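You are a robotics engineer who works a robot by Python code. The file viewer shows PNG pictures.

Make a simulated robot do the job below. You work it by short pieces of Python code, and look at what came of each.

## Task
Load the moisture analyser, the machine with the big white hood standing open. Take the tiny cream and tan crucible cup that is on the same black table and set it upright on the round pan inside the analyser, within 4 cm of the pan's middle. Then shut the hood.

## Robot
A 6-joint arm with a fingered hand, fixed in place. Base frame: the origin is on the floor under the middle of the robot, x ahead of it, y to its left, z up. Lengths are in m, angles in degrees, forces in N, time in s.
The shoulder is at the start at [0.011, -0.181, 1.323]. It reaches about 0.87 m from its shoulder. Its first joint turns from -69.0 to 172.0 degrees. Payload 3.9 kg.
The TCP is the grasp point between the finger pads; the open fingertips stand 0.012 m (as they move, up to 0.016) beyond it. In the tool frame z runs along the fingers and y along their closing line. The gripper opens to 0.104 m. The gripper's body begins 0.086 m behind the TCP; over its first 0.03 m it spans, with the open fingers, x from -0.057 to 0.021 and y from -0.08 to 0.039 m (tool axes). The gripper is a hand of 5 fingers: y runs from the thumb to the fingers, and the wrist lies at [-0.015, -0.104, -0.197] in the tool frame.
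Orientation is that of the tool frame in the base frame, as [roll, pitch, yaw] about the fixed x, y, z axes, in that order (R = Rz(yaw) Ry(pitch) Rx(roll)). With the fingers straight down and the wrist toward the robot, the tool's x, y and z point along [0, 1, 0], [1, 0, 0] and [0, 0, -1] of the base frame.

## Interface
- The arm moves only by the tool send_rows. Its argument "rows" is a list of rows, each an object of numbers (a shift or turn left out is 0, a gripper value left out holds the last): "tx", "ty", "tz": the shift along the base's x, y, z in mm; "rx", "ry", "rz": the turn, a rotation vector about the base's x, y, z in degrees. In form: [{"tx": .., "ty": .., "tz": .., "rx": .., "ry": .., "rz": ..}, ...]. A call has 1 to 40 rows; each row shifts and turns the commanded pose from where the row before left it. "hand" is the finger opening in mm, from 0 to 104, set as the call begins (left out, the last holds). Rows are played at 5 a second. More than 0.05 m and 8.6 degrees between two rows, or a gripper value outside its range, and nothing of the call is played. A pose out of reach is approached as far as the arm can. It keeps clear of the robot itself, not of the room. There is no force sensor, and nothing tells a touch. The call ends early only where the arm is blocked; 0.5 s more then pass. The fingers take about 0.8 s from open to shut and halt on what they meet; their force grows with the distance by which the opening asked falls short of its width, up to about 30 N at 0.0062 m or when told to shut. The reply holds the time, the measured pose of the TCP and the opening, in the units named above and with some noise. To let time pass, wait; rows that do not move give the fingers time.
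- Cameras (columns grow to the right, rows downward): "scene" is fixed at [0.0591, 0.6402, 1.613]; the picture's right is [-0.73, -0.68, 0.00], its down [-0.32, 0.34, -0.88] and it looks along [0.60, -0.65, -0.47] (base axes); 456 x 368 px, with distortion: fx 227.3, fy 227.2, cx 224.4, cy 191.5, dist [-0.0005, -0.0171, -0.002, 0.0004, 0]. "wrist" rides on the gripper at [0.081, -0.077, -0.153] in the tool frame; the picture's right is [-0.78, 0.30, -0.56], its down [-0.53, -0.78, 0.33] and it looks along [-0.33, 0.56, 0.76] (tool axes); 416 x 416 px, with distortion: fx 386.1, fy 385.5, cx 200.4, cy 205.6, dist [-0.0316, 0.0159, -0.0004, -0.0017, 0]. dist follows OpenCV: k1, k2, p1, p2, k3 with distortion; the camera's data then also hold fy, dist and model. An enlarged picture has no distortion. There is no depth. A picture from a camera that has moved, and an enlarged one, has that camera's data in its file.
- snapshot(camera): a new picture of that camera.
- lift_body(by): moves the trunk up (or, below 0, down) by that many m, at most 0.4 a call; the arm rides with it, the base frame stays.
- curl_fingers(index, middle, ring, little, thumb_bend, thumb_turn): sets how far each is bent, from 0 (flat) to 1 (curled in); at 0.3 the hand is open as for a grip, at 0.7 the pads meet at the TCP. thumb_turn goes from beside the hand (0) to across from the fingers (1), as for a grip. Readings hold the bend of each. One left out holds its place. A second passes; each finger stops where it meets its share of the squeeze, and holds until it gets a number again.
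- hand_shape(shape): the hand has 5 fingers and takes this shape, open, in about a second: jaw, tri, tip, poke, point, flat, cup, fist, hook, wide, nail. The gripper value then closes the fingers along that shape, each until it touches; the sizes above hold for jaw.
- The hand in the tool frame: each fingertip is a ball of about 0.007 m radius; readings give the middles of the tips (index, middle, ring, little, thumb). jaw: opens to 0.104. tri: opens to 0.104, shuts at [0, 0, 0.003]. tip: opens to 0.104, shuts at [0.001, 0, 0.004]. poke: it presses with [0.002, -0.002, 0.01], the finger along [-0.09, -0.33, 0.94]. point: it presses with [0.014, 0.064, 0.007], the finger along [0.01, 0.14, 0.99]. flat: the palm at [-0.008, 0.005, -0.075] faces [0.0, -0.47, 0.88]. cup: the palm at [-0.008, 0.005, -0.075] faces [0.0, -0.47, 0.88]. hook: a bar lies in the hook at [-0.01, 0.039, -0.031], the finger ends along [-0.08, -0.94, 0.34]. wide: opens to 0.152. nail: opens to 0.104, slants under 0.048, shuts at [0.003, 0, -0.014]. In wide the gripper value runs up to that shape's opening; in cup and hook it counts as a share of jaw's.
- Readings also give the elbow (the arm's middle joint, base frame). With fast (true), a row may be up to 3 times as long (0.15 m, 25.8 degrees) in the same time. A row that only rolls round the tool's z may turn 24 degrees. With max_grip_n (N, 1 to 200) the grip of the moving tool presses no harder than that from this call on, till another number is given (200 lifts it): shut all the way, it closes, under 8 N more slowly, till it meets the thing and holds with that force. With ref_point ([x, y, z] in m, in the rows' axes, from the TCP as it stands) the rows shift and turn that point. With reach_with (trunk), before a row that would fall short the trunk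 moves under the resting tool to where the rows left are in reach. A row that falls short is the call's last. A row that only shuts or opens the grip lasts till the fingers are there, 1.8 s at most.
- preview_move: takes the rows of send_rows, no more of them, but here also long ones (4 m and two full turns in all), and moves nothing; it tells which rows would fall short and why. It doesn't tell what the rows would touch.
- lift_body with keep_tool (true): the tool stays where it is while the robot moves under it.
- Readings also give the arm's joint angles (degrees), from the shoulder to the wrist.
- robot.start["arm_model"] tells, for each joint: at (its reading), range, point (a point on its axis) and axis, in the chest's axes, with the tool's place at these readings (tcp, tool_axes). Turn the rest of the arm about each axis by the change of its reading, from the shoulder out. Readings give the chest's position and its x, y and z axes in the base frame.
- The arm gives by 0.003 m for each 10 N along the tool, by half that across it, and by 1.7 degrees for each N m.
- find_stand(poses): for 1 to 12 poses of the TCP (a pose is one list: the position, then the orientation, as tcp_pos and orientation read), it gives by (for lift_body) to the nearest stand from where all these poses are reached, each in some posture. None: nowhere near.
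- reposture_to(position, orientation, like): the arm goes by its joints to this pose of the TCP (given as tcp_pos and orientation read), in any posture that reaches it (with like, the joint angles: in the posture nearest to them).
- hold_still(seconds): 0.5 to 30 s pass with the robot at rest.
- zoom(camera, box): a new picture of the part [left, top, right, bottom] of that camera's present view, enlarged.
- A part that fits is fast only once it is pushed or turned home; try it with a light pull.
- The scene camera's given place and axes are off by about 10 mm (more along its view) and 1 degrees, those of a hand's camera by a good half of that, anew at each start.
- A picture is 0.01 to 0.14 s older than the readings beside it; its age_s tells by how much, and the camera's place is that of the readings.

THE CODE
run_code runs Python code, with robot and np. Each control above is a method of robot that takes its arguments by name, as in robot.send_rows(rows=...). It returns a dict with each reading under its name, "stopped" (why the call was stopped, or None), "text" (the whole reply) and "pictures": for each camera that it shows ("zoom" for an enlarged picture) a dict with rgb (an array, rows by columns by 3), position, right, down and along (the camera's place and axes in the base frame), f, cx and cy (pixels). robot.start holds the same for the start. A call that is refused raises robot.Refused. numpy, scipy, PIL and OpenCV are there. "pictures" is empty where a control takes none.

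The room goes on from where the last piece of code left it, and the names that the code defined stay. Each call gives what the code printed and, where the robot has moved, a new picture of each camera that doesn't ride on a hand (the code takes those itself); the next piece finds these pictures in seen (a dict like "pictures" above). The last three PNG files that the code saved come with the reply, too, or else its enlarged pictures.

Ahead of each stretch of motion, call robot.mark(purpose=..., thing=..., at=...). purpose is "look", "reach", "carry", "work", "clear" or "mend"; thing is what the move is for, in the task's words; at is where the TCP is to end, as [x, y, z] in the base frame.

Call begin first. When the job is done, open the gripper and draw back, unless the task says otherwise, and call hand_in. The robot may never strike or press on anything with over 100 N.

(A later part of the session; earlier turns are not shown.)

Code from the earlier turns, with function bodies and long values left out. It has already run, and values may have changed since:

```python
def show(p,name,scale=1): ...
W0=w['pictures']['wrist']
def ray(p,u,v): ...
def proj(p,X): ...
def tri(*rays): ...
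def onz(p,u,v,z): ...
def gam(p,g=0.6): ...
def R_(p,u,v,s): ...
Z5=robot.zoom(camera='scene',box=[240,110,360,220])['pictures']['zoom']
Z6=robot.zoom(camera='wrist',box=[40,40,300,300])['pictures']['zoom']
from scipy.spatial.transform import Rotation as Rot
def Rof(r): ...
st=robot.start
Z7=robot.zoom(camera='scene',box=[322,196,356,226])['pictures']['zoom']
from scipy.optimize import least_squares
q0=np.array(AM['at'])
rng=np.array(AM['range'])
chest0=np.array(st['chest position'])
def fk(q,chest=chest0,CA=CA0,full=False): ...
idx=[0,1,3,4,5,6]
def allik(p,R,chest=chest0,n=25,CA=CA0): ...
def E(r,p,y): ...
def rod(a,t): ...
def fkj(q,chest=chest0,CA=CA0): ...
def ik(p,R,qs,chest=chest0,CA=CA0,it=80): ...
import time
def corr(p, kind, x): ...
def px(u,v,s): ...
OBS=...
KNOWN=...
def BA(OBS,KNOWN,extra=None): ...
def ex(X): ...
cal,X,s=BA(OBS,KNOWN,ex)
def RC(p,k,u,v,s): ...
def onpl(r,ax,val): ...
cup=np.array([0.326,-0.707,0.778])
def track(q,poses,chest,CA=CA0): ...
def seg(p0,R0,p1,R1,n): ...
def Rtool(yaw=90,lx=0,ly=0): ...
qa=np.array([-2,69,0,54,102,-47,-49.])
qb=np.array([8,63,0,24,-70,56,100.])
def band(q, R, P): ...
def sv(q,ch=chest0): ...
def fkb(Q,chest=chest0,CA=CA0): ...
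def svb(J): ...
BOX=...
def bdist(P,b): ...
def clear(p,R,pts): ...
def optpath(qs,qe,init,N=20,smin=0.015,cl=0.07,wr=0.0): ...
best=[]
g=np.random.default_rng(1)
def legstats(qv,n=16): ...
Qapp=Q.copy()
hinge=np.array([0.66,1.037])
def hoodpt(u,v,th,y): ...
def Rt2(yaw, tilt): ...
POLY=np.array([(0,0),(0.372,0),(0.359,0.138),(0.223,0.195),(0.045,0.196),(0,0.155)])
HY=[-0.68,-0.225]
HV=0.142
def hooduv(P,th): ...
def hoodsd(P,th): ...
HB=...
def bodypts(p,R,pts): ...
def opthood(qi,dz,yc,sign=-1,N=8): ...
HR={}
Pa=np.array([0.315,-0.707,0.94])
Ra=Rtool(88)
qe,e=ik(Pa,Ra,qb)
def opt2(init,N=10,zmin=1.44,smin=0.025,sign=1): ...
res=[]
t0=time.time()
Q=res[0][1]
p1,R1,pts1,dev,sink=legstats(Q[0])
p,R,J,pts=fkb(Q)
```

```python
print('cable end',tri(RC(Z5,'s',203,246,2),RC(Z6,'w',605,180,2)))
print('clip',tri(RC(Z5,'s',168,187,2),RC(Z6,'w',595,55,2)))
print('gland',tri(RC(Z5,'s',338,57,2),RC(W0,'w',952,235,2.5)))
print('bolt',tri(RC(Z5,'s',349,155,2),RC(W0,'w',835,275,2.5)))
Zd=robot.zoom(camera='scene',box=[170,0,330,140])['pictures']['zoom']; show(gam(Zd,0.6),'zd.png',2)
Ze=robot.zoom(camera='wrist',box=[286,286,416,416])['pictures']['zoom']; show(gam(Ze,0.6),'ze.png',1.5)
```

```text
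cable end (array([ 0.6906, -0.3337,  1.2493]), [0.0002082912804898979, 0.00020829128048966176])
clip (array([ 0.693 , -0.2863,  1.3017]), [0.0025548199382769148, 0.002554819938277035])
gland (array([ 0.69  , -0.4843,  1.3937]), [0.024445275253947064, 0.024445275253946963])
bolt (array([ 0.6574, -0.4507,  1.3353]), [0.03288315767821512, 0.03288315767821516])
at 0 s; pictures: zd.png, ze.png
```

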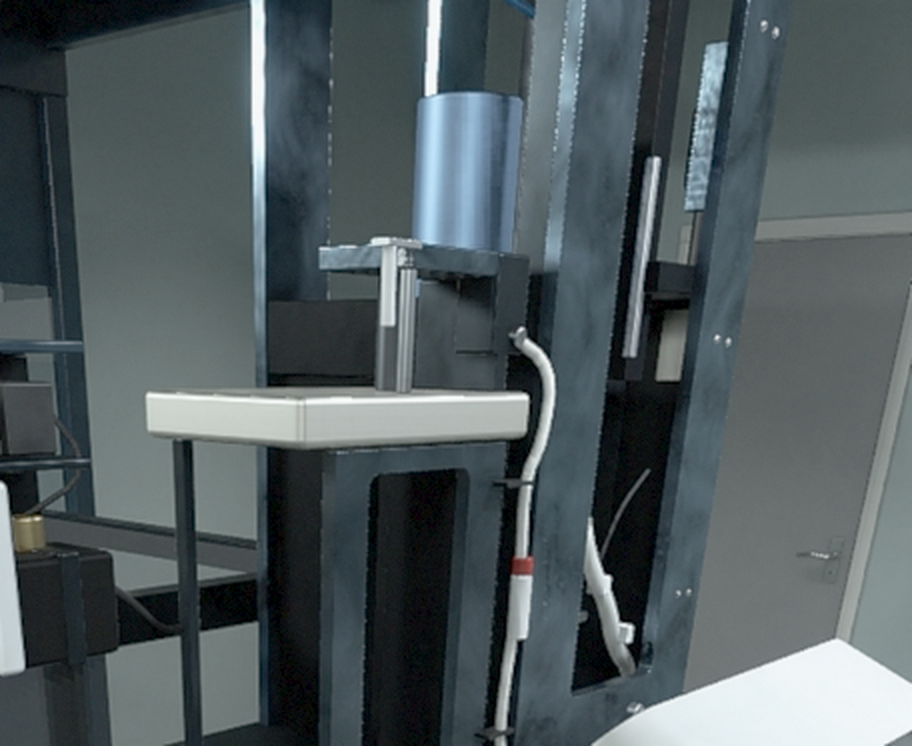

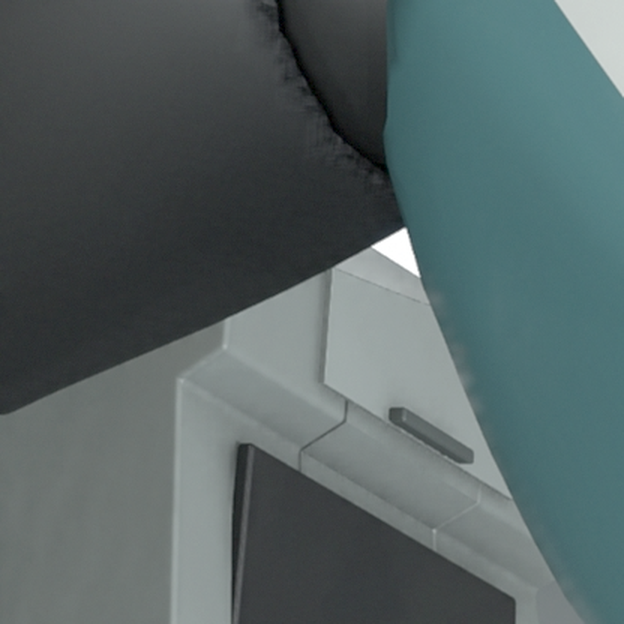

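```python
QB=Q.copy()
pv,Rv=fk(QB[0]); ev=Rot.from_matrix(Rv).as_euler('xyz',degrees=True)
robot.mark(purpose='reach',thing='crucible cup',at=[0.326,-0.707,0.78])
LOG=[st]
try:
    r=robot.reposture_to(position=pv.tolist(),orientation=ev.tolist(),like=QB[0].tolist()); print(r['text']); LOG.append(r)
    print(fk(np.array(r['joint angles']),np.array(r['chest position']),np.array(r['chest axes']))[0])
    W1=robot.snapshot(camera='wrist')['pictures']['wrist']; show(gam(W1),'w.png',2)
except robot.Refused as e: print('refused',e)
```

```text
refused it found no way there; nothing moved
at 0 s; pictures: scene
```

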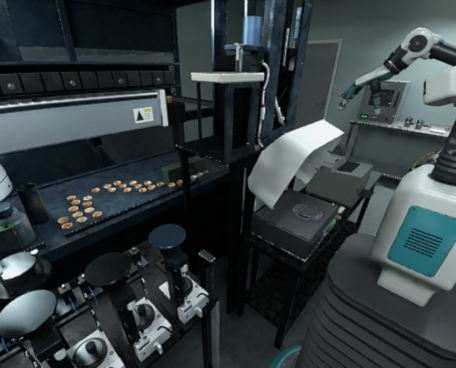

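```python
def rowto(p0,R0,p1,R1):
    d=(np.array(p1)-p0)*1000;rv=np.degrees(Rot.from_matrix(R1@R0.T).as_rotvec())
    return dict(tx=float(d[0]),ty=float(d[1]),tz=float(d[2]),rx=float(rv[0]),ry=float(rv[1]),rz=float(rv[2]))
print(robot.preview_move(rows=[rowto(np.array(st['tcp_pos']),Rof(st),pv,Rv)])['text'])
print(robot.find_stand(poses=[pv.tolist()+ev.tolist()])['text'])
p1,R1,pts1,dev,sink=legstats(QB[0],21)
print(np.linalg.norm(p1-(p1[0]+(p1[-1]-p1[0])*np.linspace(0,1,21)[:,None]),axis=1).round(2))
print(R1[:,:,2].round(2))
print([np.round(a) for a in allik(pv,Rv,n=60)])
print(robot.preview_move(rows=[rowto(np.array(st['tcp_pos']),Rof(st),Pa,Ra)])['text'])
```

```text
would fall short: row 1 (row 1: joint 6 at its end (1 is at the shoulder); short by 0.478 m and 78.0 degrees; another posture of the arm reaches the last pose; with reach_with the robot looks for a place from which the rows are in reach)
fingertips at the last pose, as now bent (base frame): [[0.499, -0.692, 1.48], [0.5, -0.697, 1.497], [0.498, -0.699, 1.514], [0.485, -0.691, 1.532], [0.407, -0.763, 1.466]]
by: 0.0
[0.   0.02 0.05 0.07 0.09 0.11 0.13 0.14 0.15 0.16 0.17 0.17 0.17 0.16
 0.15 0.14 0.12 0.09 0.06 0.03 0.  ]
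[[ 0.   -0.   -1.  ]
 [ 0.09  0.14 -0.99]
 [ 0.2   0.28 -0.94]
 [ 0.32  0.41 -0.86]
 [ 0.44  0.51 -0.74]
 [ 0.55  0.58 -0.6 ]
 [ 0.66  0.61 -0.44]
 [ 0.75  0.6  -0.26]
 [ 0.83  0.56 -0.08]
 [ 0.88  0.47  0.09]
 [ 0.9   0.35  0.24]
 [ 0.91  0.21  0.36]
 [ 0.9   0.05  0.44]
 [ 0.87 -0.13  0.47]
 [ 0.84 -0.29  0.46]
 [ 0.79 -0.45  0.41]
 [ 0.75 -0.58  0.32]
 [ 0.71 -0.67  0.2 ]
 [ 0.67 -0.74  0.06]
 [ 0.65 -0.76 -0.09]
 [ 0.63 -0.74 -0.25]]
[array([ 25.,  96.,   0.,  58., -59.,  36.,  71.]), array([ 55.,  81.,   0.,  56., -92.,  53.,  76.])]
would fall short: row 1 (row 1: the arm can't take that pose from this posture; short by 0.558 m and 1.0 degrees; another posture of the arm reaches the last pose; with reach_with the robot looks for a place from which the rows are in reach)
fingertips at the last pose, as now bent (base frame): [[0.371, -0.701, 0.937], [0.372, -0.718, 0.936], [0.371, -0.735, 0.94], [0.369, -0.75, 0.959], [0.254, -0.702, 0.938]]
at 0 s; pictures: scene
```

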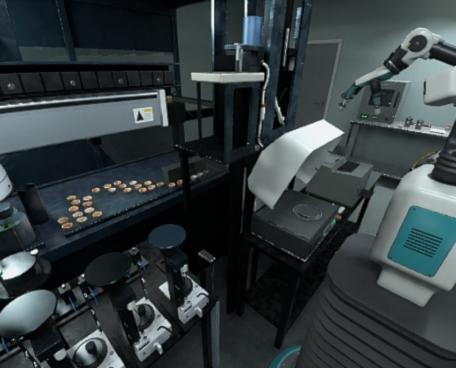

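```python
pv,Rv=fk(Qapp[0]); ev=Rot.from_matrix(Rv).as_euler('xyz',degrees=True)
print(Qapp[0],pv,ev,[np.round(a) for a in allik(pv,Rv,n=40)])
robot.mark(purpose='reach',thing='crucible cup',at=[0.326,-0.707,0.78])
try:
    r=robot.reposture_to(position=pv.tolist(),orientation=ev.tolist(),like=Qapp[0].tolist()); print(r['text']); LOG.append(r)
    print(fk(np.array(r['joint angles']),np.array(r['chest position']),np.array(r['chest axes']))[0])
    W1=robot.snapshot(camera='wrist')['pictures']['wrist']; show(gam(W1),'w.png',2)
except robot.Refused as e: print('refused',e)
```

```text
[  36.8764   65.1803    0.       87.5028  -17.1602  -18.3457 -100.5683] [ 0.4839 -0.619   1.5856] [ -21.8424    8.9559 -108.5956] [array([  37.,   65.,    0.,   88.,  -17.,  -18., -101.]), array([  8., 112.,   0.,  96., 157.,  38., 136.]), array([  5.,  99.,   0.,  81., -53., -29., -22.])]
refused it found no way there; nothing moved
at 0 s; pictures: scene
```

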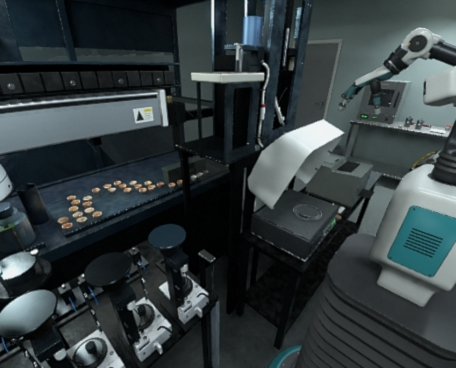

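```python
from scipy.interpolate import CubicSpline
def densify(Q,n=400):
    s=np.linspace(0,1,len(Q));return CubicSpline(s,Q)(np.linspace(0,1,n))
def resample(p,R,n,wp=0.05,wr=8.6):
    dp=np.linalg.norm(np.diff(p,axis=0),axis=1)/wp
    dr=np.degrees(Rot.from_matrix(R[1:]@R[:-1].transpose(0,2,1)).magnitude())/wr
    s=np.r_[0,np.cumsum(np.maximum(dp,dr))]
    k=[int(np.argmin(abs(s-a))) for a in np.linspace(0,s[-1],n+1)]
    return k,s[-1]
def rows_of(p,R): return [rowto(p[i],R[i],p[i+1],R[i+1]) for i in range(len(p)-1)]
for c,Qn in best[:4]:
    Qd=densify(Qn);p,R,J,pts=fkb(Qd);k,L=resample(p,R,40)
    print(round(c,1),L,np.round(Qn[::4]).tolist(),robot.preview_move(rows=rows_of(p[k],R[k]))['text'][:300])
```

```text
28.3 43.26196244778323 [[31.0, 147.0, 0.0, 106.0, -35.0, 71.0, -171.0], [15.0, 115.0, 0.0, 100.0, 2.0, 39.0, -165.0], [27.0, 76.0, 0.0, 100.0, 38.0, -2.0, -158.0], [41.0, 78.0, 0.0, 72.0, 60.0, -29.0, -133.0], [18.0, 82.0, 0.0, 57.0, 88.0, -37.0, -91.0], [-23.0, 82.0, 0.0, 63.0, 121.0, -35.0, -44.0]] every row is in reach
fingertips at the last pose, as now bent (base frame): [[0.375, -0.711, 0.921], [0.375, -0.728, 0.92], [0.374, -0.745, 0.924], [0.371, -0.76, 0.943], [0.258, -0.709, 0.922]]
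29.9 43.02982437887393 [[31.0, 147.0, 0.0, 106.0, -35.0, 71.0, -171.0], [14.0, 114.0, 0.0, 88.0, -18.0, 42.0, -132.0], [8.0, 100.0, 0.0, 73.0, 9.0, 28.0, -97.0], [14.0, 79.0, 0.0, 61.0, 40.0, -6.0, -74.0], [1.0, 80.0, 0.0, 61.0, 81.0, -30.0, -57.0], [-23.0, 82.0, 0.0, 63.0, 121.0, -35.0, -44.0]] every row is in reach
fingertips at the last pose, as now bent (base frame): [[0.375, -0.711, 0.921], [0.375, -0.728, 0.92], [0.374, -0.745, 0.924], [0.371, -0.76, 0.943], [0.258, -0.709, 0.923]]
30.5 44.399769179621515 [[31.0, 147.0, 0.0, 106.0, -35.0, 71.0, -171.0], [24.0, 136.0, 0.0, 81.0, -17.0, 98.0, -123.0], [15.0, 125.0, 0.0, 62.0, 6.0, 106.0, -83.0], [4.0, 111.0, 0.0, 54.0, 37.0, 85.0, -58.0], [-9.0, 99.0, 0.0, 55.0, 74.0, 33.0, -46.0], [-23.0, 82.0, 0.0, 63.0, 121.0, -35.0, -44.0]] would fall short: row 39, 40 (row 39: joint 1 at its end (1 is at the shoulder); short by 0.024 m and 5.0 degrees; another posture of the arm reaches the last pose; with reach_with the robot looks for a place from which the rows are in reach)
fingertips at the last pose, as now bent (base frame): [[
30.8 43.39778499465452 [[31.0, 147.0, 0.0, 106.0, -35.0, 71.0, -171.0], [16.0, 127.0, 0.0, 93.0, -30.0, 43.0, -140.0], [5.0, 112.0, 0.0, 82.0, -15.0, 21.0, -109.0], [1.0, 104.0, 0.0, 66.0, 9.0, 20.0, -77.0], [4.0, 78.0, 0.0, 61.0, 47.0, -5.0, -54.0], [-23.0, 82.0, 0.0, 63.0, 121.0, -35.0, -44.0]] every row is in reach
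fingertips at the last pose, as now bent (base frame): [[0.375, -0.711, 0.921], [0.375, -0.728, 0.92], [0.374, -0.745, 0.924], [0.371, -0.76, 0.943], [0.258, -0.709, 0.922]]
at 0 s; pictures: scene
```

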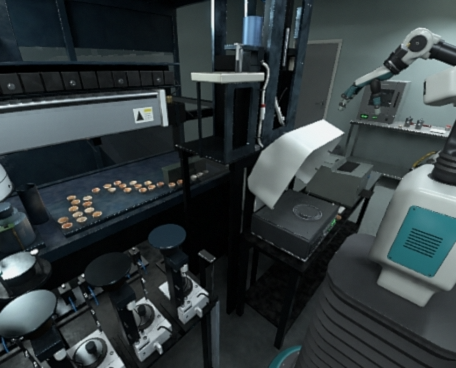

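```python
BOX[3]=([0.68,-1.0,0],[1.2,0.3,2.5])
Pa=np.array([0.315,-0.707,0.93]); Ra=Rtool(90)
qe,e=ik(Pa,Ra,qa);print(qe,e,sv(qe))
def optpath(qs,qe,init,N=20,smin=0.018,cl=0.08,wr=2.0):
    def mk(x):
        Q=np.zeros((N+1,7));Q[0]=qs;Q[-1]=qe;Q[1:-1,idx]=x.reshape(-1,6);return Q
    clv=np.full(2*N+1,cl);clv[-5:]=[.06,.05,.03,.01,0]
    def f(x):
        Q=mk(x);Qm=np.zeros((2*N+1,7));Qm[::2]=Q;Qm[1::2]=(Q[1:]+Q[:-1])/2
        p,R,J,pts=fkb(Qm)
        s=svb(J);c=clear(p,R,pts)
        return np.concatenate([np.ravel(a) for a in [np.diff(Q,axis=0)[:,idx]/30,np.diff(Q,2,axis=0)[:,idx]/10,np.diff(p[::2],axis=0)*8,np.diff(p[::2],2,axis=0)*20,wr*np.diff(R[::2],axis=0),np.maximum(s+smin,0)*250,np.maximum(clv[:,None]-c,0)*40]])
    lo=np.tile(rng[idx,0]+2,N-1);hi=np.tile(rng[idx,1]-2,N-1)
    x0=np.clip(init[1:-1][:,idx].ravel(),lo+.1,hi-.1)
    s=least_squares(f,x0,bounds=(lo,hi),max_nfev=80,x_scale=10)
    return mk(s.x),s.cost
def wcam(p,R):
    q=dict(W0);Rs=Rof(st)
    for k in('right','down','along'): q[k]=R@(Rs.T@W0[k])
    q['position']=p+R@(Rs.T@(W0['position']-np.array(st['tcp_pos'])));return q
cands=[]
for c,Qn in best[:2]:
    Q,c=optpath(q0,qe,Qn);cands.append(Q)
    p,R,J,pts=fkb(Q);print('cost',c)
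    for i in range(len(Q)): print(np.round(Q[i]),p[i].round(2),R[i][:,2].round(2),svb(J)[i].round(3),clear(p,R,pts)[i].min().round(2),proj(wcam(p[i],R[i]),cup).round() if i>14 else '')
```

```text
[-18.2927  80.3925   0.      60.2842 120.2801 -40.2993 -49.0519] 0.05064891652963494 -0.0259
cost 24.063821729562903
[  31.  147.    0.  106.  -35.   71. -171.] [ 0.27 -0.26  1.49] [ 0. -0. -1.] -0.126 0.06 
[  27.  139.    0.  100.  -26.   67. -166.] [ 0.31 -0.24  1.52] [ 0.04  0.35 -0.94] -0.111 0.11 
[  23.  131.    0.   96.  -17.   62. -162.] [ 0.34 -0.24  1.54] [ 0.04  0.66 -0.75] -0.096 0.14 
[  19.  123.    0.   95.   -7.   56. -158.] [ 0.37 -0.25  1.57] [ 0.05  0.89 -0.46] -0.08 0.15 
[  17.  115.    0.   95.    3.   49. -155.] [ 0.39 -0.27  1.6 ] [ 0.06  0.99 -0.11] -0.064 0.17 
[  16.  107.    0.   97.   14.   40. -152.] [ 0.41 -0.31  1.62] [0.09 0.96 0.25] -0.046 0.19 
[  18.   98.    0.  100.   23.   29. -149.] [ 0.43 -0.35  1.63] [0.15 0.8  0.58] -0.027 0.17 
[  24.   88.    0.  103.   32.   15. -147.] [ 0.45 -0.41  1.64] [0.22 0.52 0.82] -0.011 0.14 
[  34.   74.    0.  103.   39.   -4. -144.] [ 0.48 -0.49  1.63] [0.31 0.14 0.94] -0.013 0.12 
[  42.   70.    0.   98.   45.  -16. -140.] [ 0.5  -0.56  1.62] [ 0.41 -0.14  0.9 ] -0.028 0.11 
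[  46.   71.    0.   91.   50.  -24. -135.] [ 0.5  -0.63  1.61] [ 0.48 -0.37  0.8 ] -0.036 0.09 
[  48.   74.    0.   83.   56.  -29. -129.] [ 0.49 -0.71  1.58] [ 0.51 -0.56  0.65] -0.034 0.08 
[  48.   76.    0.   76.   61.  -32. -121.] [ 0.47 -0.77  1.53] [ 0.51 -0.73  0.46] -0.028 0.08 
[  45.   78.    0.   68.   66.  -33. -113.] [ 0.45 -0.82  1.47] [ 0.49 -0.84  0.24] -0.023 0.09 
[  40.   79.    0.   62.   72.  -34. -104.] [ 0.44 -0.85  1.4 ] [ 0.46 -0.89 -0.  ] -0.02 0.08 
[ 33.  80.   0.  58.  79. -35. -95.] [ 0.44 -0.86  1.32] [ 0.43 -0.87 -0.25] -0.018 0.09 [[149509.  89880.]]
[ 25.  80.   0.  56.  86. -36. -86.] [ 0.43 -0.86  1.23] [ 0.39 -0.78 -0.49] -0.018 0.09 [[-3101367. -1030244.]]
[ 14.  81.   0.  55.  94. -37. -76.] [ 0.41 -0.84  1.15] [ 0.32 -0.65 -0.69] -0.018 0.09 [[-2288.   -84.]]
[  4.  81.   0.  56. 103. -39. -67.] [ 0.39 -0.8   1.07] [ 0.22 -0.46 -0.86] -0.019 0.07 [[-376.  259.]]
[ -7.  81.   0.  57. 111. -40. -58.] [ 0.36 -0.76  1.  ] [ 0.11 -0.24 -0.96] -0.022 0.04 [[-86. 306.]]
[-18.  80.   0.  60. 120. -40. -49.] [ 0.32 -0.71  0.93] [-0. -0. -1.] -0.026 0.0 [[ 98. 302.]]
cost 26.12191992884243
[  31.  147.    0.  106.  -35.   71. -171.] [ 0.27 -0.26  1.49] [ 0. -0. -1.] -0.126 0.06 
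[  27.  138.    0.   96.  -33.   71. -162.] [ 0.31 -0.28  1.52] [ 0.05  0.31 -0.95] -0.114 0.13 
[  22.  131.    0.   87.  -29.   71. -153.] [ 0.35 -0.31  1.54] [ 0.12  0.59 -0.8 ] -0.099 0.14 
[  19.  124.    0.   79.  -24.   69. -144.] [ 0.38 -0.35  1.57] [ 0.22  0.8  -0.56] -0.085 0.14 
[  15.  119.    0.   72.  -18.   67. -135.] [ 0.41 -0.4   1.59] [ 0.33  0.9  -0.28] -0.073 0.15 
[  12.  115.    0.   65.  -11.   63. -126.] [ 0.43 -0.45  1.6 ] [0.44 0.9  0.01] -0.062 0.16 
[   8.  111.    0.   60.   -4.   59. -118.] [ 0.45 -0.51  1.61] [0.54 0.79 0.28] -0.053 0.16 
[   5.  108.    0.   57.    4.   54. -110.] [ 0.46 -0.58  1.61] [0.61 0.61 0.5 ] -0.046 0.16 
[   3.  106.    0.   54.   11.   47. -102.] [ 0.46 -0.64  1.6 ] [0.66 0.36 0.66] -0.04 0.15 
[  1. 102.   0.  54.  18.  39. -95.] [ 0.46 -0.71  1.58] [0.65 0.08 0.75] -0.033 0.12 
[  2.  98.   0.  55.  24.  28. -90.] [ 0.45 -0.77  1.55] [ 0.6  -0.23  0.76] -0.024 0.1 
[  8.  90.   0.  58.  30.  13. -87.] [ 0.44 -0.83  1.48] [ 0.5  -0.55  0.67] -0.011 0.08 
[ 21.  78.   0.  60.  35.  -7. -85.] [ 0.44 -0.87  1.39] [ 0.34 -0.86  0.39] -0.011 0.07 
[ 27.  74.   0.  59.  42. -21. -82.] [ 0.43 -0.89  1.32] [ 0.27 -0.96  0.06] -0.024 0.08 
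[ 27.  74.   0.  58.  50. -31. -78.] [ 0.43 -0.88  1.25] [ 0.23 -0.95 -0.22] -0.027 0.08 
[ 24.  75.   0.  57.  60. -37. -72.] [ 0.42 -0.87  1.2 ] [ 0.21 -0.87 -0.46] -0.025 0.09 [[-129052.  -68698.]]
[ 18.  77.   0.  57.  71. -41. -67.] [ 0.4  -0.85  1.15] [ 0.18 -0.74 -0.65] -0.022 0.09 [[-1665.  -352.]]
[ 11.  79.   0.  57.  83. -43. -61.] [ 0.39 -0.82  1.09] [ 0.14 -0.58 -0.8 ] -0.02 0.08 [[-452.  142.]]
[  1.  80.   0.  57.  95. -43. -56.] [ 0.37 -0.79  1.04] [ 0.09 -0.4  -0.91] -0.02 0.07 [[-196.  246.]]
[ -8.  80.   0.  58. 108. -42. -52.] [ 0.34 -0.75  0.98] [ 0.04 -0.2  -0.98] -0.022 0.04 [[-36. 291.]]
[-18.  80.   0.  60. 120. -40. -49.] [ 0.32 -0.71  0.93] [-0. -0. -1.] -0.026 0.0 [[ 98. 302.]]
at 0 s; pictures: none, as the robot has not moved
```

```python
Qd=densify(cands[0],800);p,R,J,pts=fkb(Qd)
off=np.array(st['tcp_pos'])-p[0]
p=p+off*np.linspace(1,0,len(p))[:,None]
R=np.array([Rot.from_matrix(a).as_matrix() for a in R])
k,L=resample(p,R,40);print(L)
pre=robot.preview_move(rows=rows_of(p[k],R[k]))['text'];print(pre)
n=int(np.ceil(L*1.06));k,L=resample(p,R,n)
rows=rows_of(p[k],R[k])
print(n,max(np.linalg.norm([a['rx'],a['ry'],a['rz']]) for a in rows),max(np.linalg.norm([a['tx'],a['ty'],a['tz']]) for a in rows))
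m=int(np.argmin(abs(np.array(k)-800*0.6)));print(m,np.round(Qd[k[m]]))
if pre.startswith('every row'):
    robot.mark(purpose='reach',thing='crucible cup',at=[0.315,-0.707,0.93])
    r=robot.send_rows(rows=rows[:m]);LOG.append(r);print(r['text'])
    if r['stopped'] is None and r['joint angles'][5]<-15 and np.linalg.norm(np.array(r['tcp_pos'])-p[k[m]])<0.01:
        pre=robot.preview_move(rows=rows[m:])['text'];print(pre)
        if pre.startswith('every row'):
            r=robot.send_rows(rows=rows[m:]);LOG.append(r);print(r['text'])
    W1=robot.snapshot(camera='wrist')['pictures']['wrist']; show(gam(W1),'w.png',2)
```

```text
42.42544795614827
every row is in reach
fingertips at the last pose, as now bent (base frame): [[0.371, -0.699, 0.927], [0.372, -0.716, 0.926], [0.372, -0.733, 0.93], [0.37, -0.748, 0.949], [0.254, -0.704, 0.928]]
45 8.533483096248238 48.00918274244997
29 [  48.   76.    0.   77.   60.  -31. -123.]
time_s: 6.5
tcp_pos: [0.4753, -0.764, 1.5424]
orientation: [-33.3, 53.5, -93.2]
opening: 0.1035
shape: jaw
bend: [0.3, 0.3, 0.3, 0.3, 0.3, 0.97]
fingertips: [[0.0055, 0.0585, 0.0031], [-0.0109, 0.059, 0.0047], [-0.0276, 0.0586, -0.0003], [-0.0434, 0.0565, -0.019], [-0.0001, -0.0594, 0.0029]]
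joint angles: [46.6, 76.5, 0.0, 78.3, 58.4, -30.9, -119.8]
elbow: [0.0898, -0.505, 1.2918]
joints allow a turn about the tool's z of: [20.0, -90.0]
trunk travel left (down, up): [-0.425, 0.032]
chest position: [-0.0257, -0.0089, 1.3253]
chest axes: [[1.0, 0.0001, -0.006], [0.0, 1.0, 0.0063], [0.006, -0.0063, 1.0]]
every row is in reach
fingertips at the last pose, as now bent (base frame): [[0.372, -0.699, 0.927], [0.373, -0.716, 0.926], [0.373, -0.733, 0.93], [0.371, -0.748, 0.949], [0.255, -0.705, 0.928]]
time_s: 10.3
tcp_pos: [0.3165, -0.7084, 0.9284]
orientation: [-179.9, -0.4, 89.9]
opening: 0.1035
shape: jaw
bend: [0.3, 0.3, 0.3, 0.3, 0.3, 0.97]
fingertips: [[0.0055, 0.0585, 0.0031], [-0.0109, 0.059, 0.0047], [-0.0276, 0.0586, -0.0003], [-0.0434, 0.0565, -0.019], [-0.0001, -0.0594, 0.0029]]
joint angles: [-22.7, 83.1, 0.0, 61.8, 125.6, -37.7, -50.0]
elbow: [0.0233, -0.5111, 1.2766]
joints allow a turn about the tool's z of: [10.0, -20.0]
trunk travel left (down, up): [-0.425, 0.032]
chest position: [-0.026, -0.0092, 1.3253]
chest axes: [[1.0, 0.0, -0.0058], [0.0, 1.0, 0.0065], [0.0058, -0.0065, 1.0]]
at 10 s; pictures: scene, w.png
```

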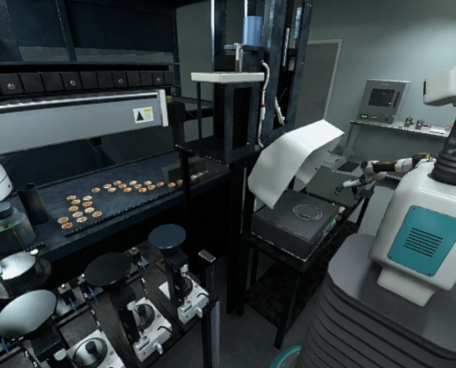

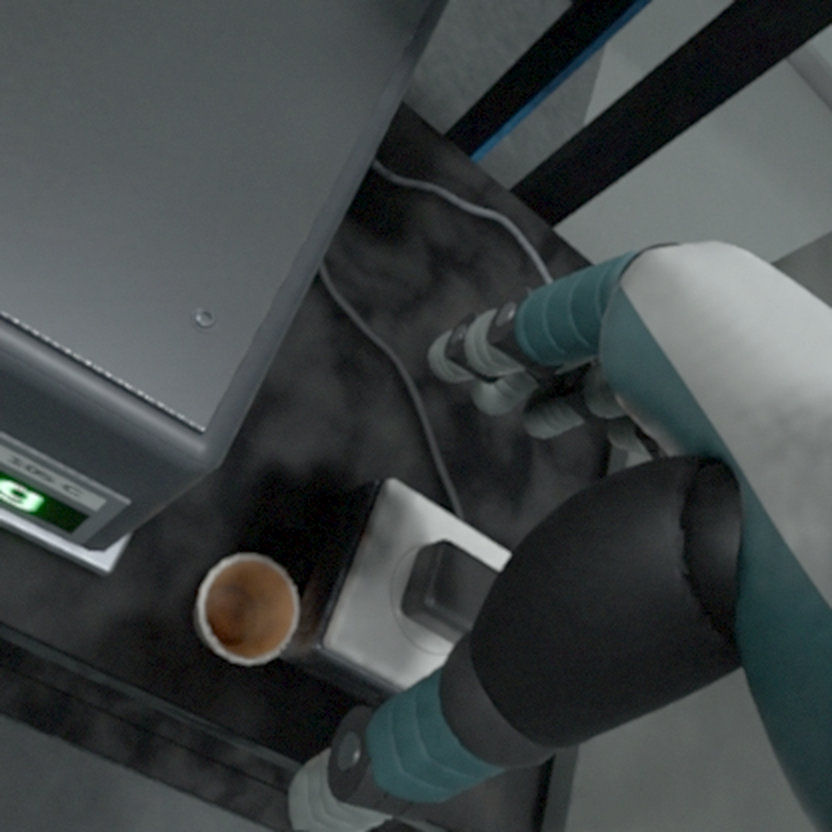

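```python
Y1=robot.zoom(camera='wrist',box=[20,200,230,400])['pictures']['zoom']; show(gam(Y1,0.55),'y1.png',2.5)
Y2=robot.zoom(camera='wrist',box=[60,120,160,240])['pictures']['zoom']; show(gam(Y2,0.7),'y2.png',2)
Y3=robot.zoom(camera='scene',box=[315,160,385,230])['pictures']['zoom']; show(gam(Y3,0.6),'y3.png',2)
r1=LOG[-1];tips1=np.array(r1['tcp_pos'])+np.array(r1['fingertips'])@Rof(r1).T
print(proj(corr(Y3,'s',cal),tips1)*2)
```

```text
[[295.9034 377.1545]
 [304.7102 369.319 ]
 [317.9404 352.1324]
 [339.3647 316.1199]
 [518.4604 447.3192]]
at 10 s; pictures: y1.png, y2.png, y3.png
```

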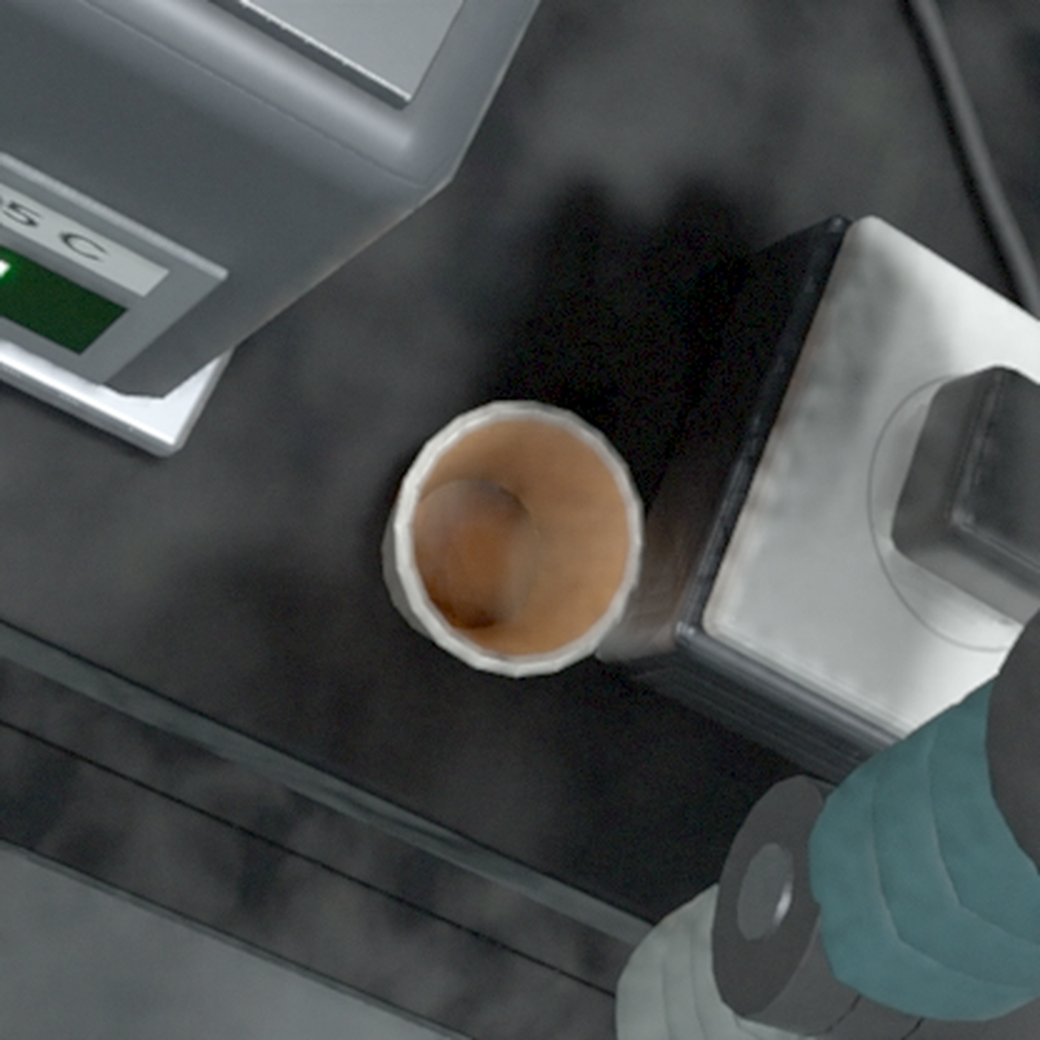

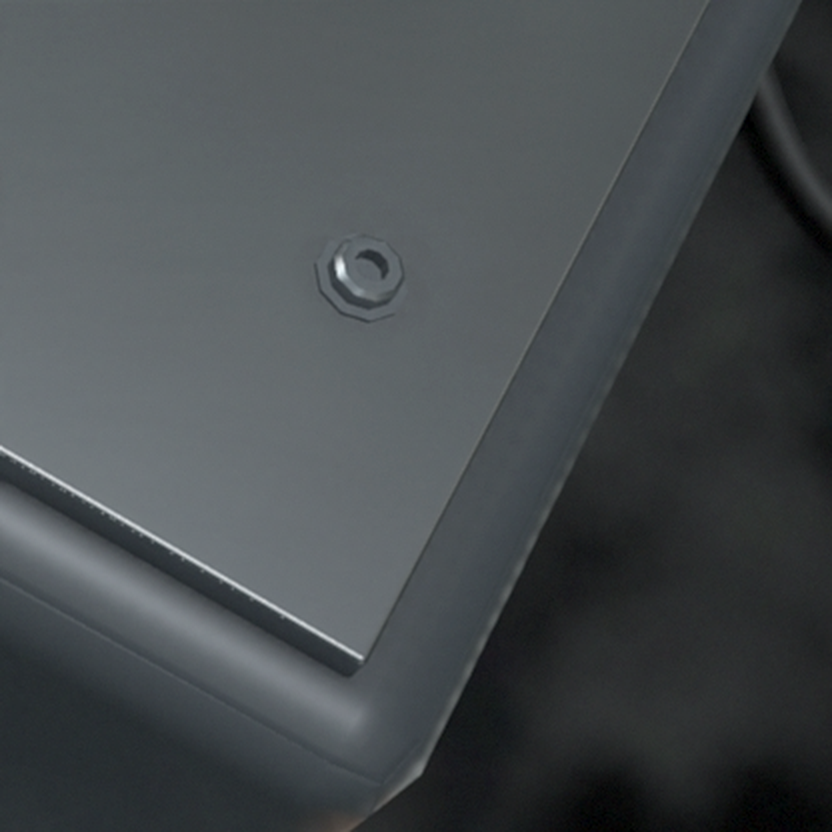

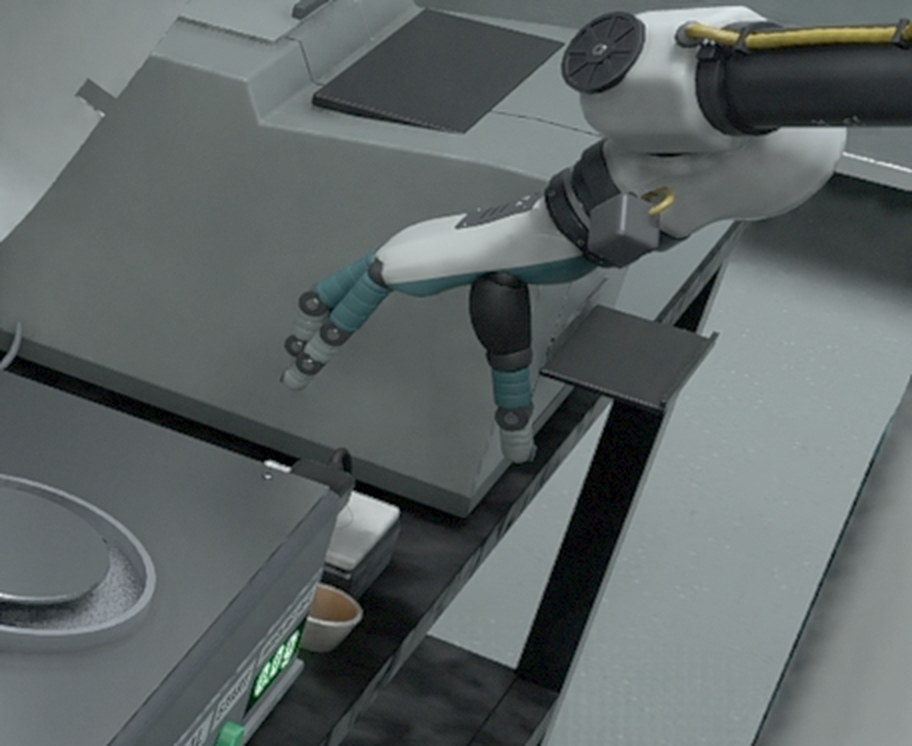

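```python
OBS.update({
'sFR':[(Z7,'s',293,218,2),(Y2,'w',367,268,2)],
'cFR':[(Z7,'s',438,247,2),(Y2,'w',364,659,2)],
'cup':[(Z7,'s',431,520,2),(Y1,'w',519,538,2.5)],
'boxNear':[(Z7,'s',484,424,2),(Y1,'w',714,624,2.5)],
'boxNearBase':[(Z7,'s',482,455,2),(Y1,'w',686,634,2.5)],
'footFR':[(Z7,'s',376,655,2),(Y1,'w',174,444,2.5)],
})
KNOWN+=[(tips1[4],Y3,'s',517,448,2,2.),(tips1[0],Y3,'s',296,377,2,2.)]
def ex(X): return [(X['sFL'][2]-X['sRR'][2])/.001,(X['sFL'][2]-X['sRL'][2])/.001,(X['sFL'][2]-X['sFR'][2])/.001,(X['cFL'][2]-X['cFR'][2])/.001,(X['green'][2]-X['knob'][2])/.002]
cal,X,s=BA(OBS,KNOWN,ex)
print(np.degrees(cal[:3]),cal[3:6],np.degrees(cal[6:9]),cal[9:],s.cost)
for k,v in X.items(): print(k,v)
print(np.round(s.fun,1))
zr=X['cup'][2]
rim=np.array([onpl(RC(Y1,'w',u,v,2.5),2,zr) for u,v in((394,530),(645,540),(520,400),(520,676))]);print(rim,np.linalg.norm(rim-X['cup'],axis=1))
print('box far',onpl(RC(Y1,'w',866,220,2.5),2,X['boxNear'][2]))
for zt in (0.75,0.755,0.76):print('box foot',onpl(RC(Y1,'w',600,658,2.5),2,zt),'cupbase',onpl(RC(Z7,'s',420,630,2),2,zt),onpl(RC(Y1,'w',382,560,2.5),2,zt))
print('plug',[onpl(RC(Y1,'w',u,v,2.5),2,X['boxNear'][2]) for u,v in((893,535),(945,383))])
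print('wall',onpl(RC(Y2,'w',422,772,2),2,0.885))
```

```text
[-0.9491  0.3677 -0.5774] [-0.0015  0.0064 -0.0105] [ 0.0195  0.0949 -0.0528] [-0.004   0.0034  0.0023] 5.8592859734626055
pan [ 0.4307 -0.4481  0.9077]
sFL [ 0.354  -0.2893  0.8925]
cFL [ 0.3238 -0.2456  0.8903]
green [ 0.3146 -0.5266  0.7941]
knob [ 0.3133 -0.4646  0.7945]
sRR [ 0.6182 -0.6368  0.8926]
sRL [ 0.6103 -0.2829  0.8927]
hLowL [ 0.5363 -0.2564  0.9689]
wcorner [ 0.3289 -0.8469  0.7878]
sFR [ 0.361  -0.6433  0.8923]
cFR [ 0.3321 -0.6584  0.8902]
cup [ 0.3308 -0.7266  0.7767]
boxNear [ 0.3297 -0.7597  0.7887]
boxNearBase [ 0.3286 -0.7593  0.7803]
footFR [ 0.3218 -0.6716  0.7667]
[-0.2 -0.1 -0.   0.2 -0.1 -0.2 -0.1  0.1  0.2  0.2  0.1 -0.1  0.7  0.
  0.  -0.4  0.2  0.3  0.1 -0.1 -0.4  0.   0.   0.3 -0.   0.4  0.2 -0.
 -0.4 -0.3 -0.1  0.3  0.1  0.   0.  -0.   0.2 -0.1 -0.  -0.  -0.2 -0.3
 -0.   0.  -0.8 -0.6 -0.1  0.2  0.5  0.4  0.1 -0.1  0.1  0.1  0.  -0.
 -0.3 -0.3 -0.   0.1  0.3  0.3 -0.4  0.   0.5 -0.1 -0.6 -0.3  0.   0.1
  0.4 -0.  -0.1  0.3 -1.4  0.5 -0.8 -0.2  0.9 -0.9  0.   0.2 -0.1 -1.
  0.8  0.4 -0.1 -0.2  0.2  0.  -0.2]
[[ 0.3228 -0.7069  0.7767]
 [ 0.3407 -0.7475  0.7767]
 [ 0.3516 -0.7169  0.7767]
 [ 0.3114 -0.7361  0.7767]] [0.0212 0.0231 0.0229 0.0217]
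box far [ 0.411  -0.7605  0.7887]
box foot [ 0.3269 -0.7584  0.75  ] cupbase [ 0.322  -0.7164  0.75  ] [ 0.3249 -0.7143  0.75  ]
box foot [ 0.3255 -0.7564  0.755 ] cupbase [ 0.3205 -0.7084  0.755 ] [ 0.3235 -0.7129  0.755 ]
box foot [ 0.3241 -0.7545  0.76  ] cupbase [ 0.3189 -0.7005  0.76  ] [ 0.3222 -0.7116  0.76  ]
plug [array([ 0.3588, -0.7867,  0.7887]), array([ 0.3902, -0.7874,  0.7887])]
wall [ 0.329  -0.6674  0.885 ]
at 10 s; pictures: none, as the robot has not moved
```

```python
robot.mark(purpose='reach',thing='crucible cup',at=[0.331,-0.727,0.769])
r=robot.hand_shape(shape='tri');LOG.append(r);print(r['text'])
W2=robot.snapshot(camera='wrist')['pictures']['wrist']; show(gam(W2),'w.png',2)
Y4=robot.zoom(camera='scene',box=[328,172,368,208])['pictures']['zoom']; show(gam(Y4,0.6),'y4.png',2)
```

```text
time_s: 11.2
tcp_pos: [0.3165, -0.7087, 0.9288]
orientation: [-179.9, -0.4, 89.9]
opening: 0.1019
shape: tri
bend: [0.31, 0.3, 0.93, 0.92, 0.3, 0.97]
fingertips: [[0.0076, 0.0583, 0.0031], [-0.0087, 0.0594, 0.0035], [-0.0253, -0.0067, -0.0528], [-0.0364, -0.0094, -0.0553], [-0.0001, -0.0594, 0.0029]]
joint angles: [-22.6, 83.1, 0.0, 61.7, 125.5, -37.8, -50.0]
elbow: [0.0233, -0.5111, 1.2766]
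trunk travel left (down, up): [-0.425, 0.032]
chest position: [-0.026, -0.0092, 1.3253]
chest axes: [[1.0, 0.0, -0.0057], [0.0, 1.0, 0.0065], [0.0057, -0.0065, 1.0]]
at 11 s; pictures: scene, w.png, y4.png
```

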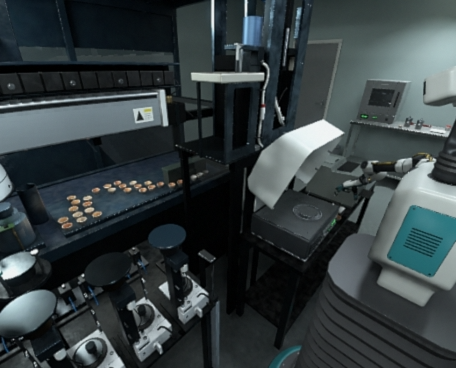

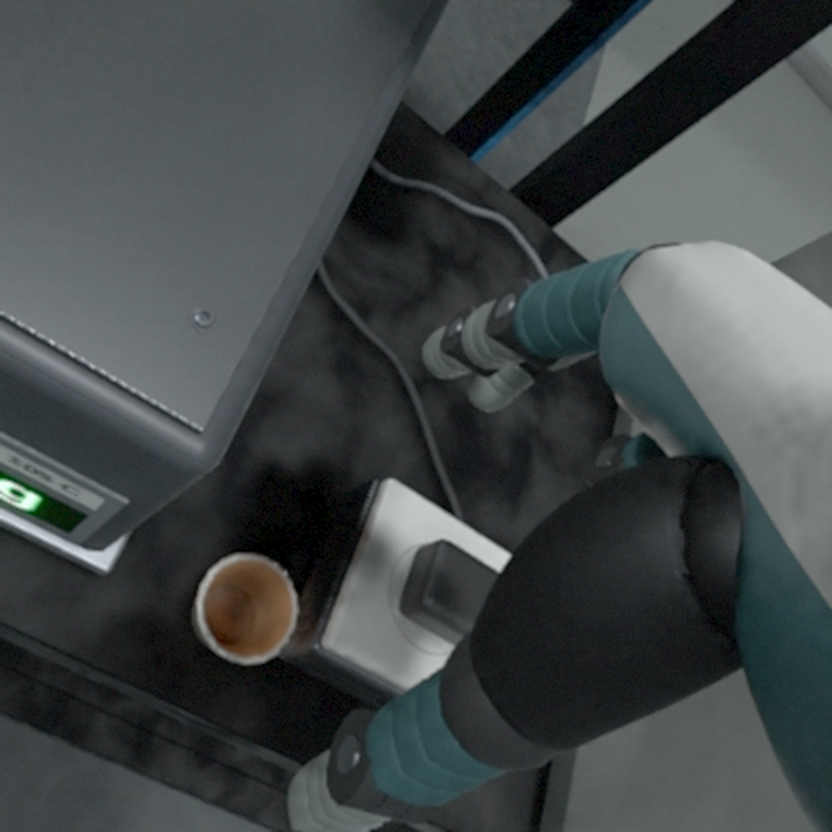

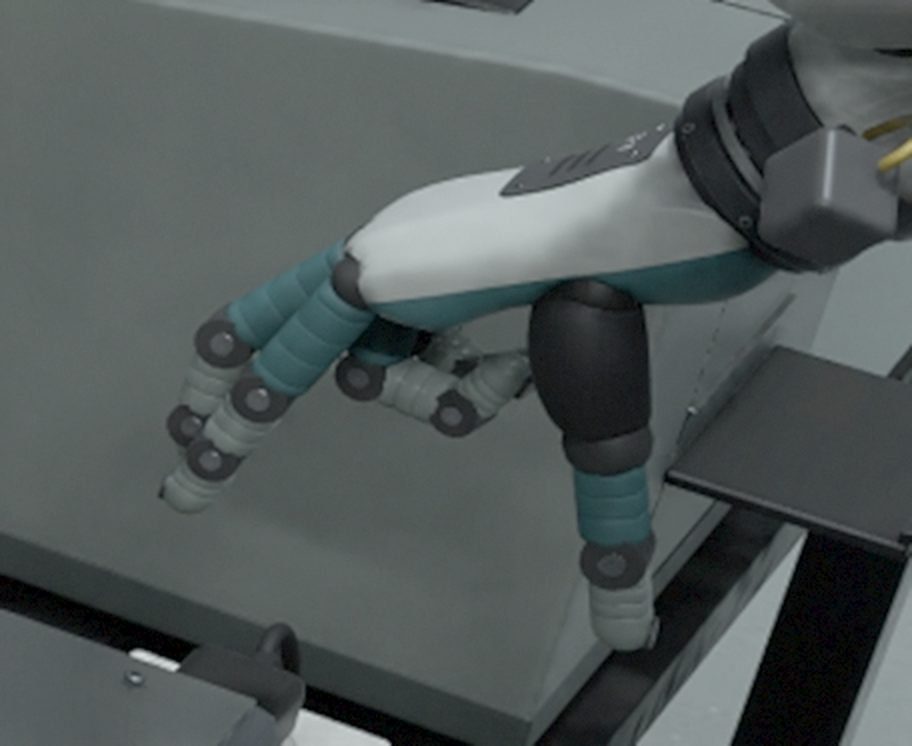

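```python
def st8(r): return np.array(r['tcp_pos']),Rof(r),np.array(r['joint angles']),np.array(r['chest position']),np.array(r['chest axes'])
for r_ in LOG:
    p_,R__,q_,c_,ca_=st8(r_);pm,Rm=fk(q_,c_,ca_);print(p_-pm,np.degrees(Rot.from_matrix(R__@Rm.T).as_rotvec()))
p_,R__,q_,c_,ca_=st8(LOG[-1]);moff=p_-fk(q_,c_,ca_)[0]
cup=np.array([0.3308,-0.7266,0.774]);pan=np.array([0.4307,-0.4481,0.9077])
for yaw,lx in((90,0),(95,-4),(95,0),(92,-4),(95,-6)):
    R=Rtool(yaw,lx);q=q_.copy();out=[]
    for zz in np.arange(0.93,0.80,-0.015):
        q,e=ik(np.array([cup[0],cup[1],zz])-moff,R,q,c_,ca_)
        if e>1:break
        out.append((round(zz,3),int(q[3]),sv(q)))
    print(yaw,lx,out)
```

```text
[ 0.0035 -0.0089 -0.0011] [0.4217 0.0427 0.0256]
[ 0.0029 -0.0075 -0.0024] [0.3546 0.1147 0.0917]
[ 0.0013 -0.0044 -0.0022] [ 0.2804  0.1181 -0.0251]
[ 0.0014 -0.0041 -0.0023] [ 0.3366  0.1007 -0.0193]
90 0 [(np.float64(0.93), 52, -0.0301), (np.float64(0.915), 49, -0.0305), (np.float64(0.9), 45, -0.029), (np.float64(0.885), 40, -0.0249), (np.float64(0.87), 33, -0.0158)]
95 -4 [(np.float64(0.93), 55, -0.0306), (np.float64(0.915), 52, -0.0321), (np.float64(0.9), 49, -0.0317), (np.float64(0.885), 44, -0.0291), (np.float64(0.87), 38, -0.0233), (np.float64(0.855), 28, -0.0099)]
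95 0 [(np.float64(0.93), 46, -0.027), (np.float64(0.915), 42, -0.0249), (np.float64(0.9), 37, -0.0197), (np.float64(0.885), 26, -0.0056)]
92 -4 [(np.float64(0.93), 58, -0.0303), (np.float64(0.915), 55, -0.0332), (np.float64(0.9), 52, -0.0341), (np.float64(0.885), 48, -0.033), (np.float64(0.87), 43, -0.0294), (np.float64(0.855), 37, -0.022), (np.float64(0.84), 19, 0.0038)]
95 -6 [(np.float64(0.93), 58, -0.0302), (np.float64(0.915), 56, -0.0334), (np.float64(0.9), 53, -0.0346), (np.float64(0.885), 49, -0.0338), (np.float64(0.87), 45, -0.0306), (np.float64(0.855), 38, -0.024), (np.float64(0.84), 27, -0.0078)]
at 11 s; pictures: none, as the robot has not moved
```

```python
robot.mark(purpose='reach',thing='crucible cup',at=[0.331,-0.727,0.774])
r=robot.lift_body(by=-0.11);LOG.append(r);print(r['text'])
W3=robot.snapshot(camera='wrist')['pictures']['wrist']; show(gam(W3),'w.png',2)
Y5=robot.zoom(camera='scene',box=[322,186,368,226])['pictures']['zoom']; show(gam(Y5,0.6),'y5.png',2)
uv=proj(corr(W3,'w',cal),X['cup'])[0];print(uv)
Y6=robot.zoom(camera='wrist',box=[int(uv[0]-75),int(min(uv[1]-75,266)),int(uv[0]+75),int(min(uv[1]+75,416))])['pictures']['zoom']; show(gam(Y6,0.6),'y6.png',2)
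print(proj(corr(Y6,'w',cal),X['cup'])[0]*2)
```

```text
time_s: 13.2
tcp_pos: [0.3156, -0.7088, 0.8179]
orientation: [-179.8, -0.4, 90.0]
opening: 0.1019
shape: tri
bend: [0.31, 0.3, 0.95, 0.96, 0.3, 0.97]
fingertips: [[0.0076, 0.0583, 0.0031], [-0.0087, 0.0594, 0.0035], [-0.0249, -0.0081, -0.0554], [-0.0374, -0.0083, -0.0614], [-0.0002, -0.0605, 0.0021]]
joint angles: [-31.2, 89.9, 0.0, 60.2, 145.7, -34.7, -60.8]
elbow: [0.0517, -0.5124, 1.191]
trunk travel left (down, up): [-0.315, 0.142]
chest position: [-0.0124, -0.0078, 1.2132]
chest axes: [[0.9984, 0.0003, -0.0572], [0.0, 1.0, 0.0064], [0.0572, -0.0064, 0.9983]]
[195.9697 275.6632]
[420.5    417.4251]
at 13 s; pictures: scene, w.png, y5.png, y6.png
```

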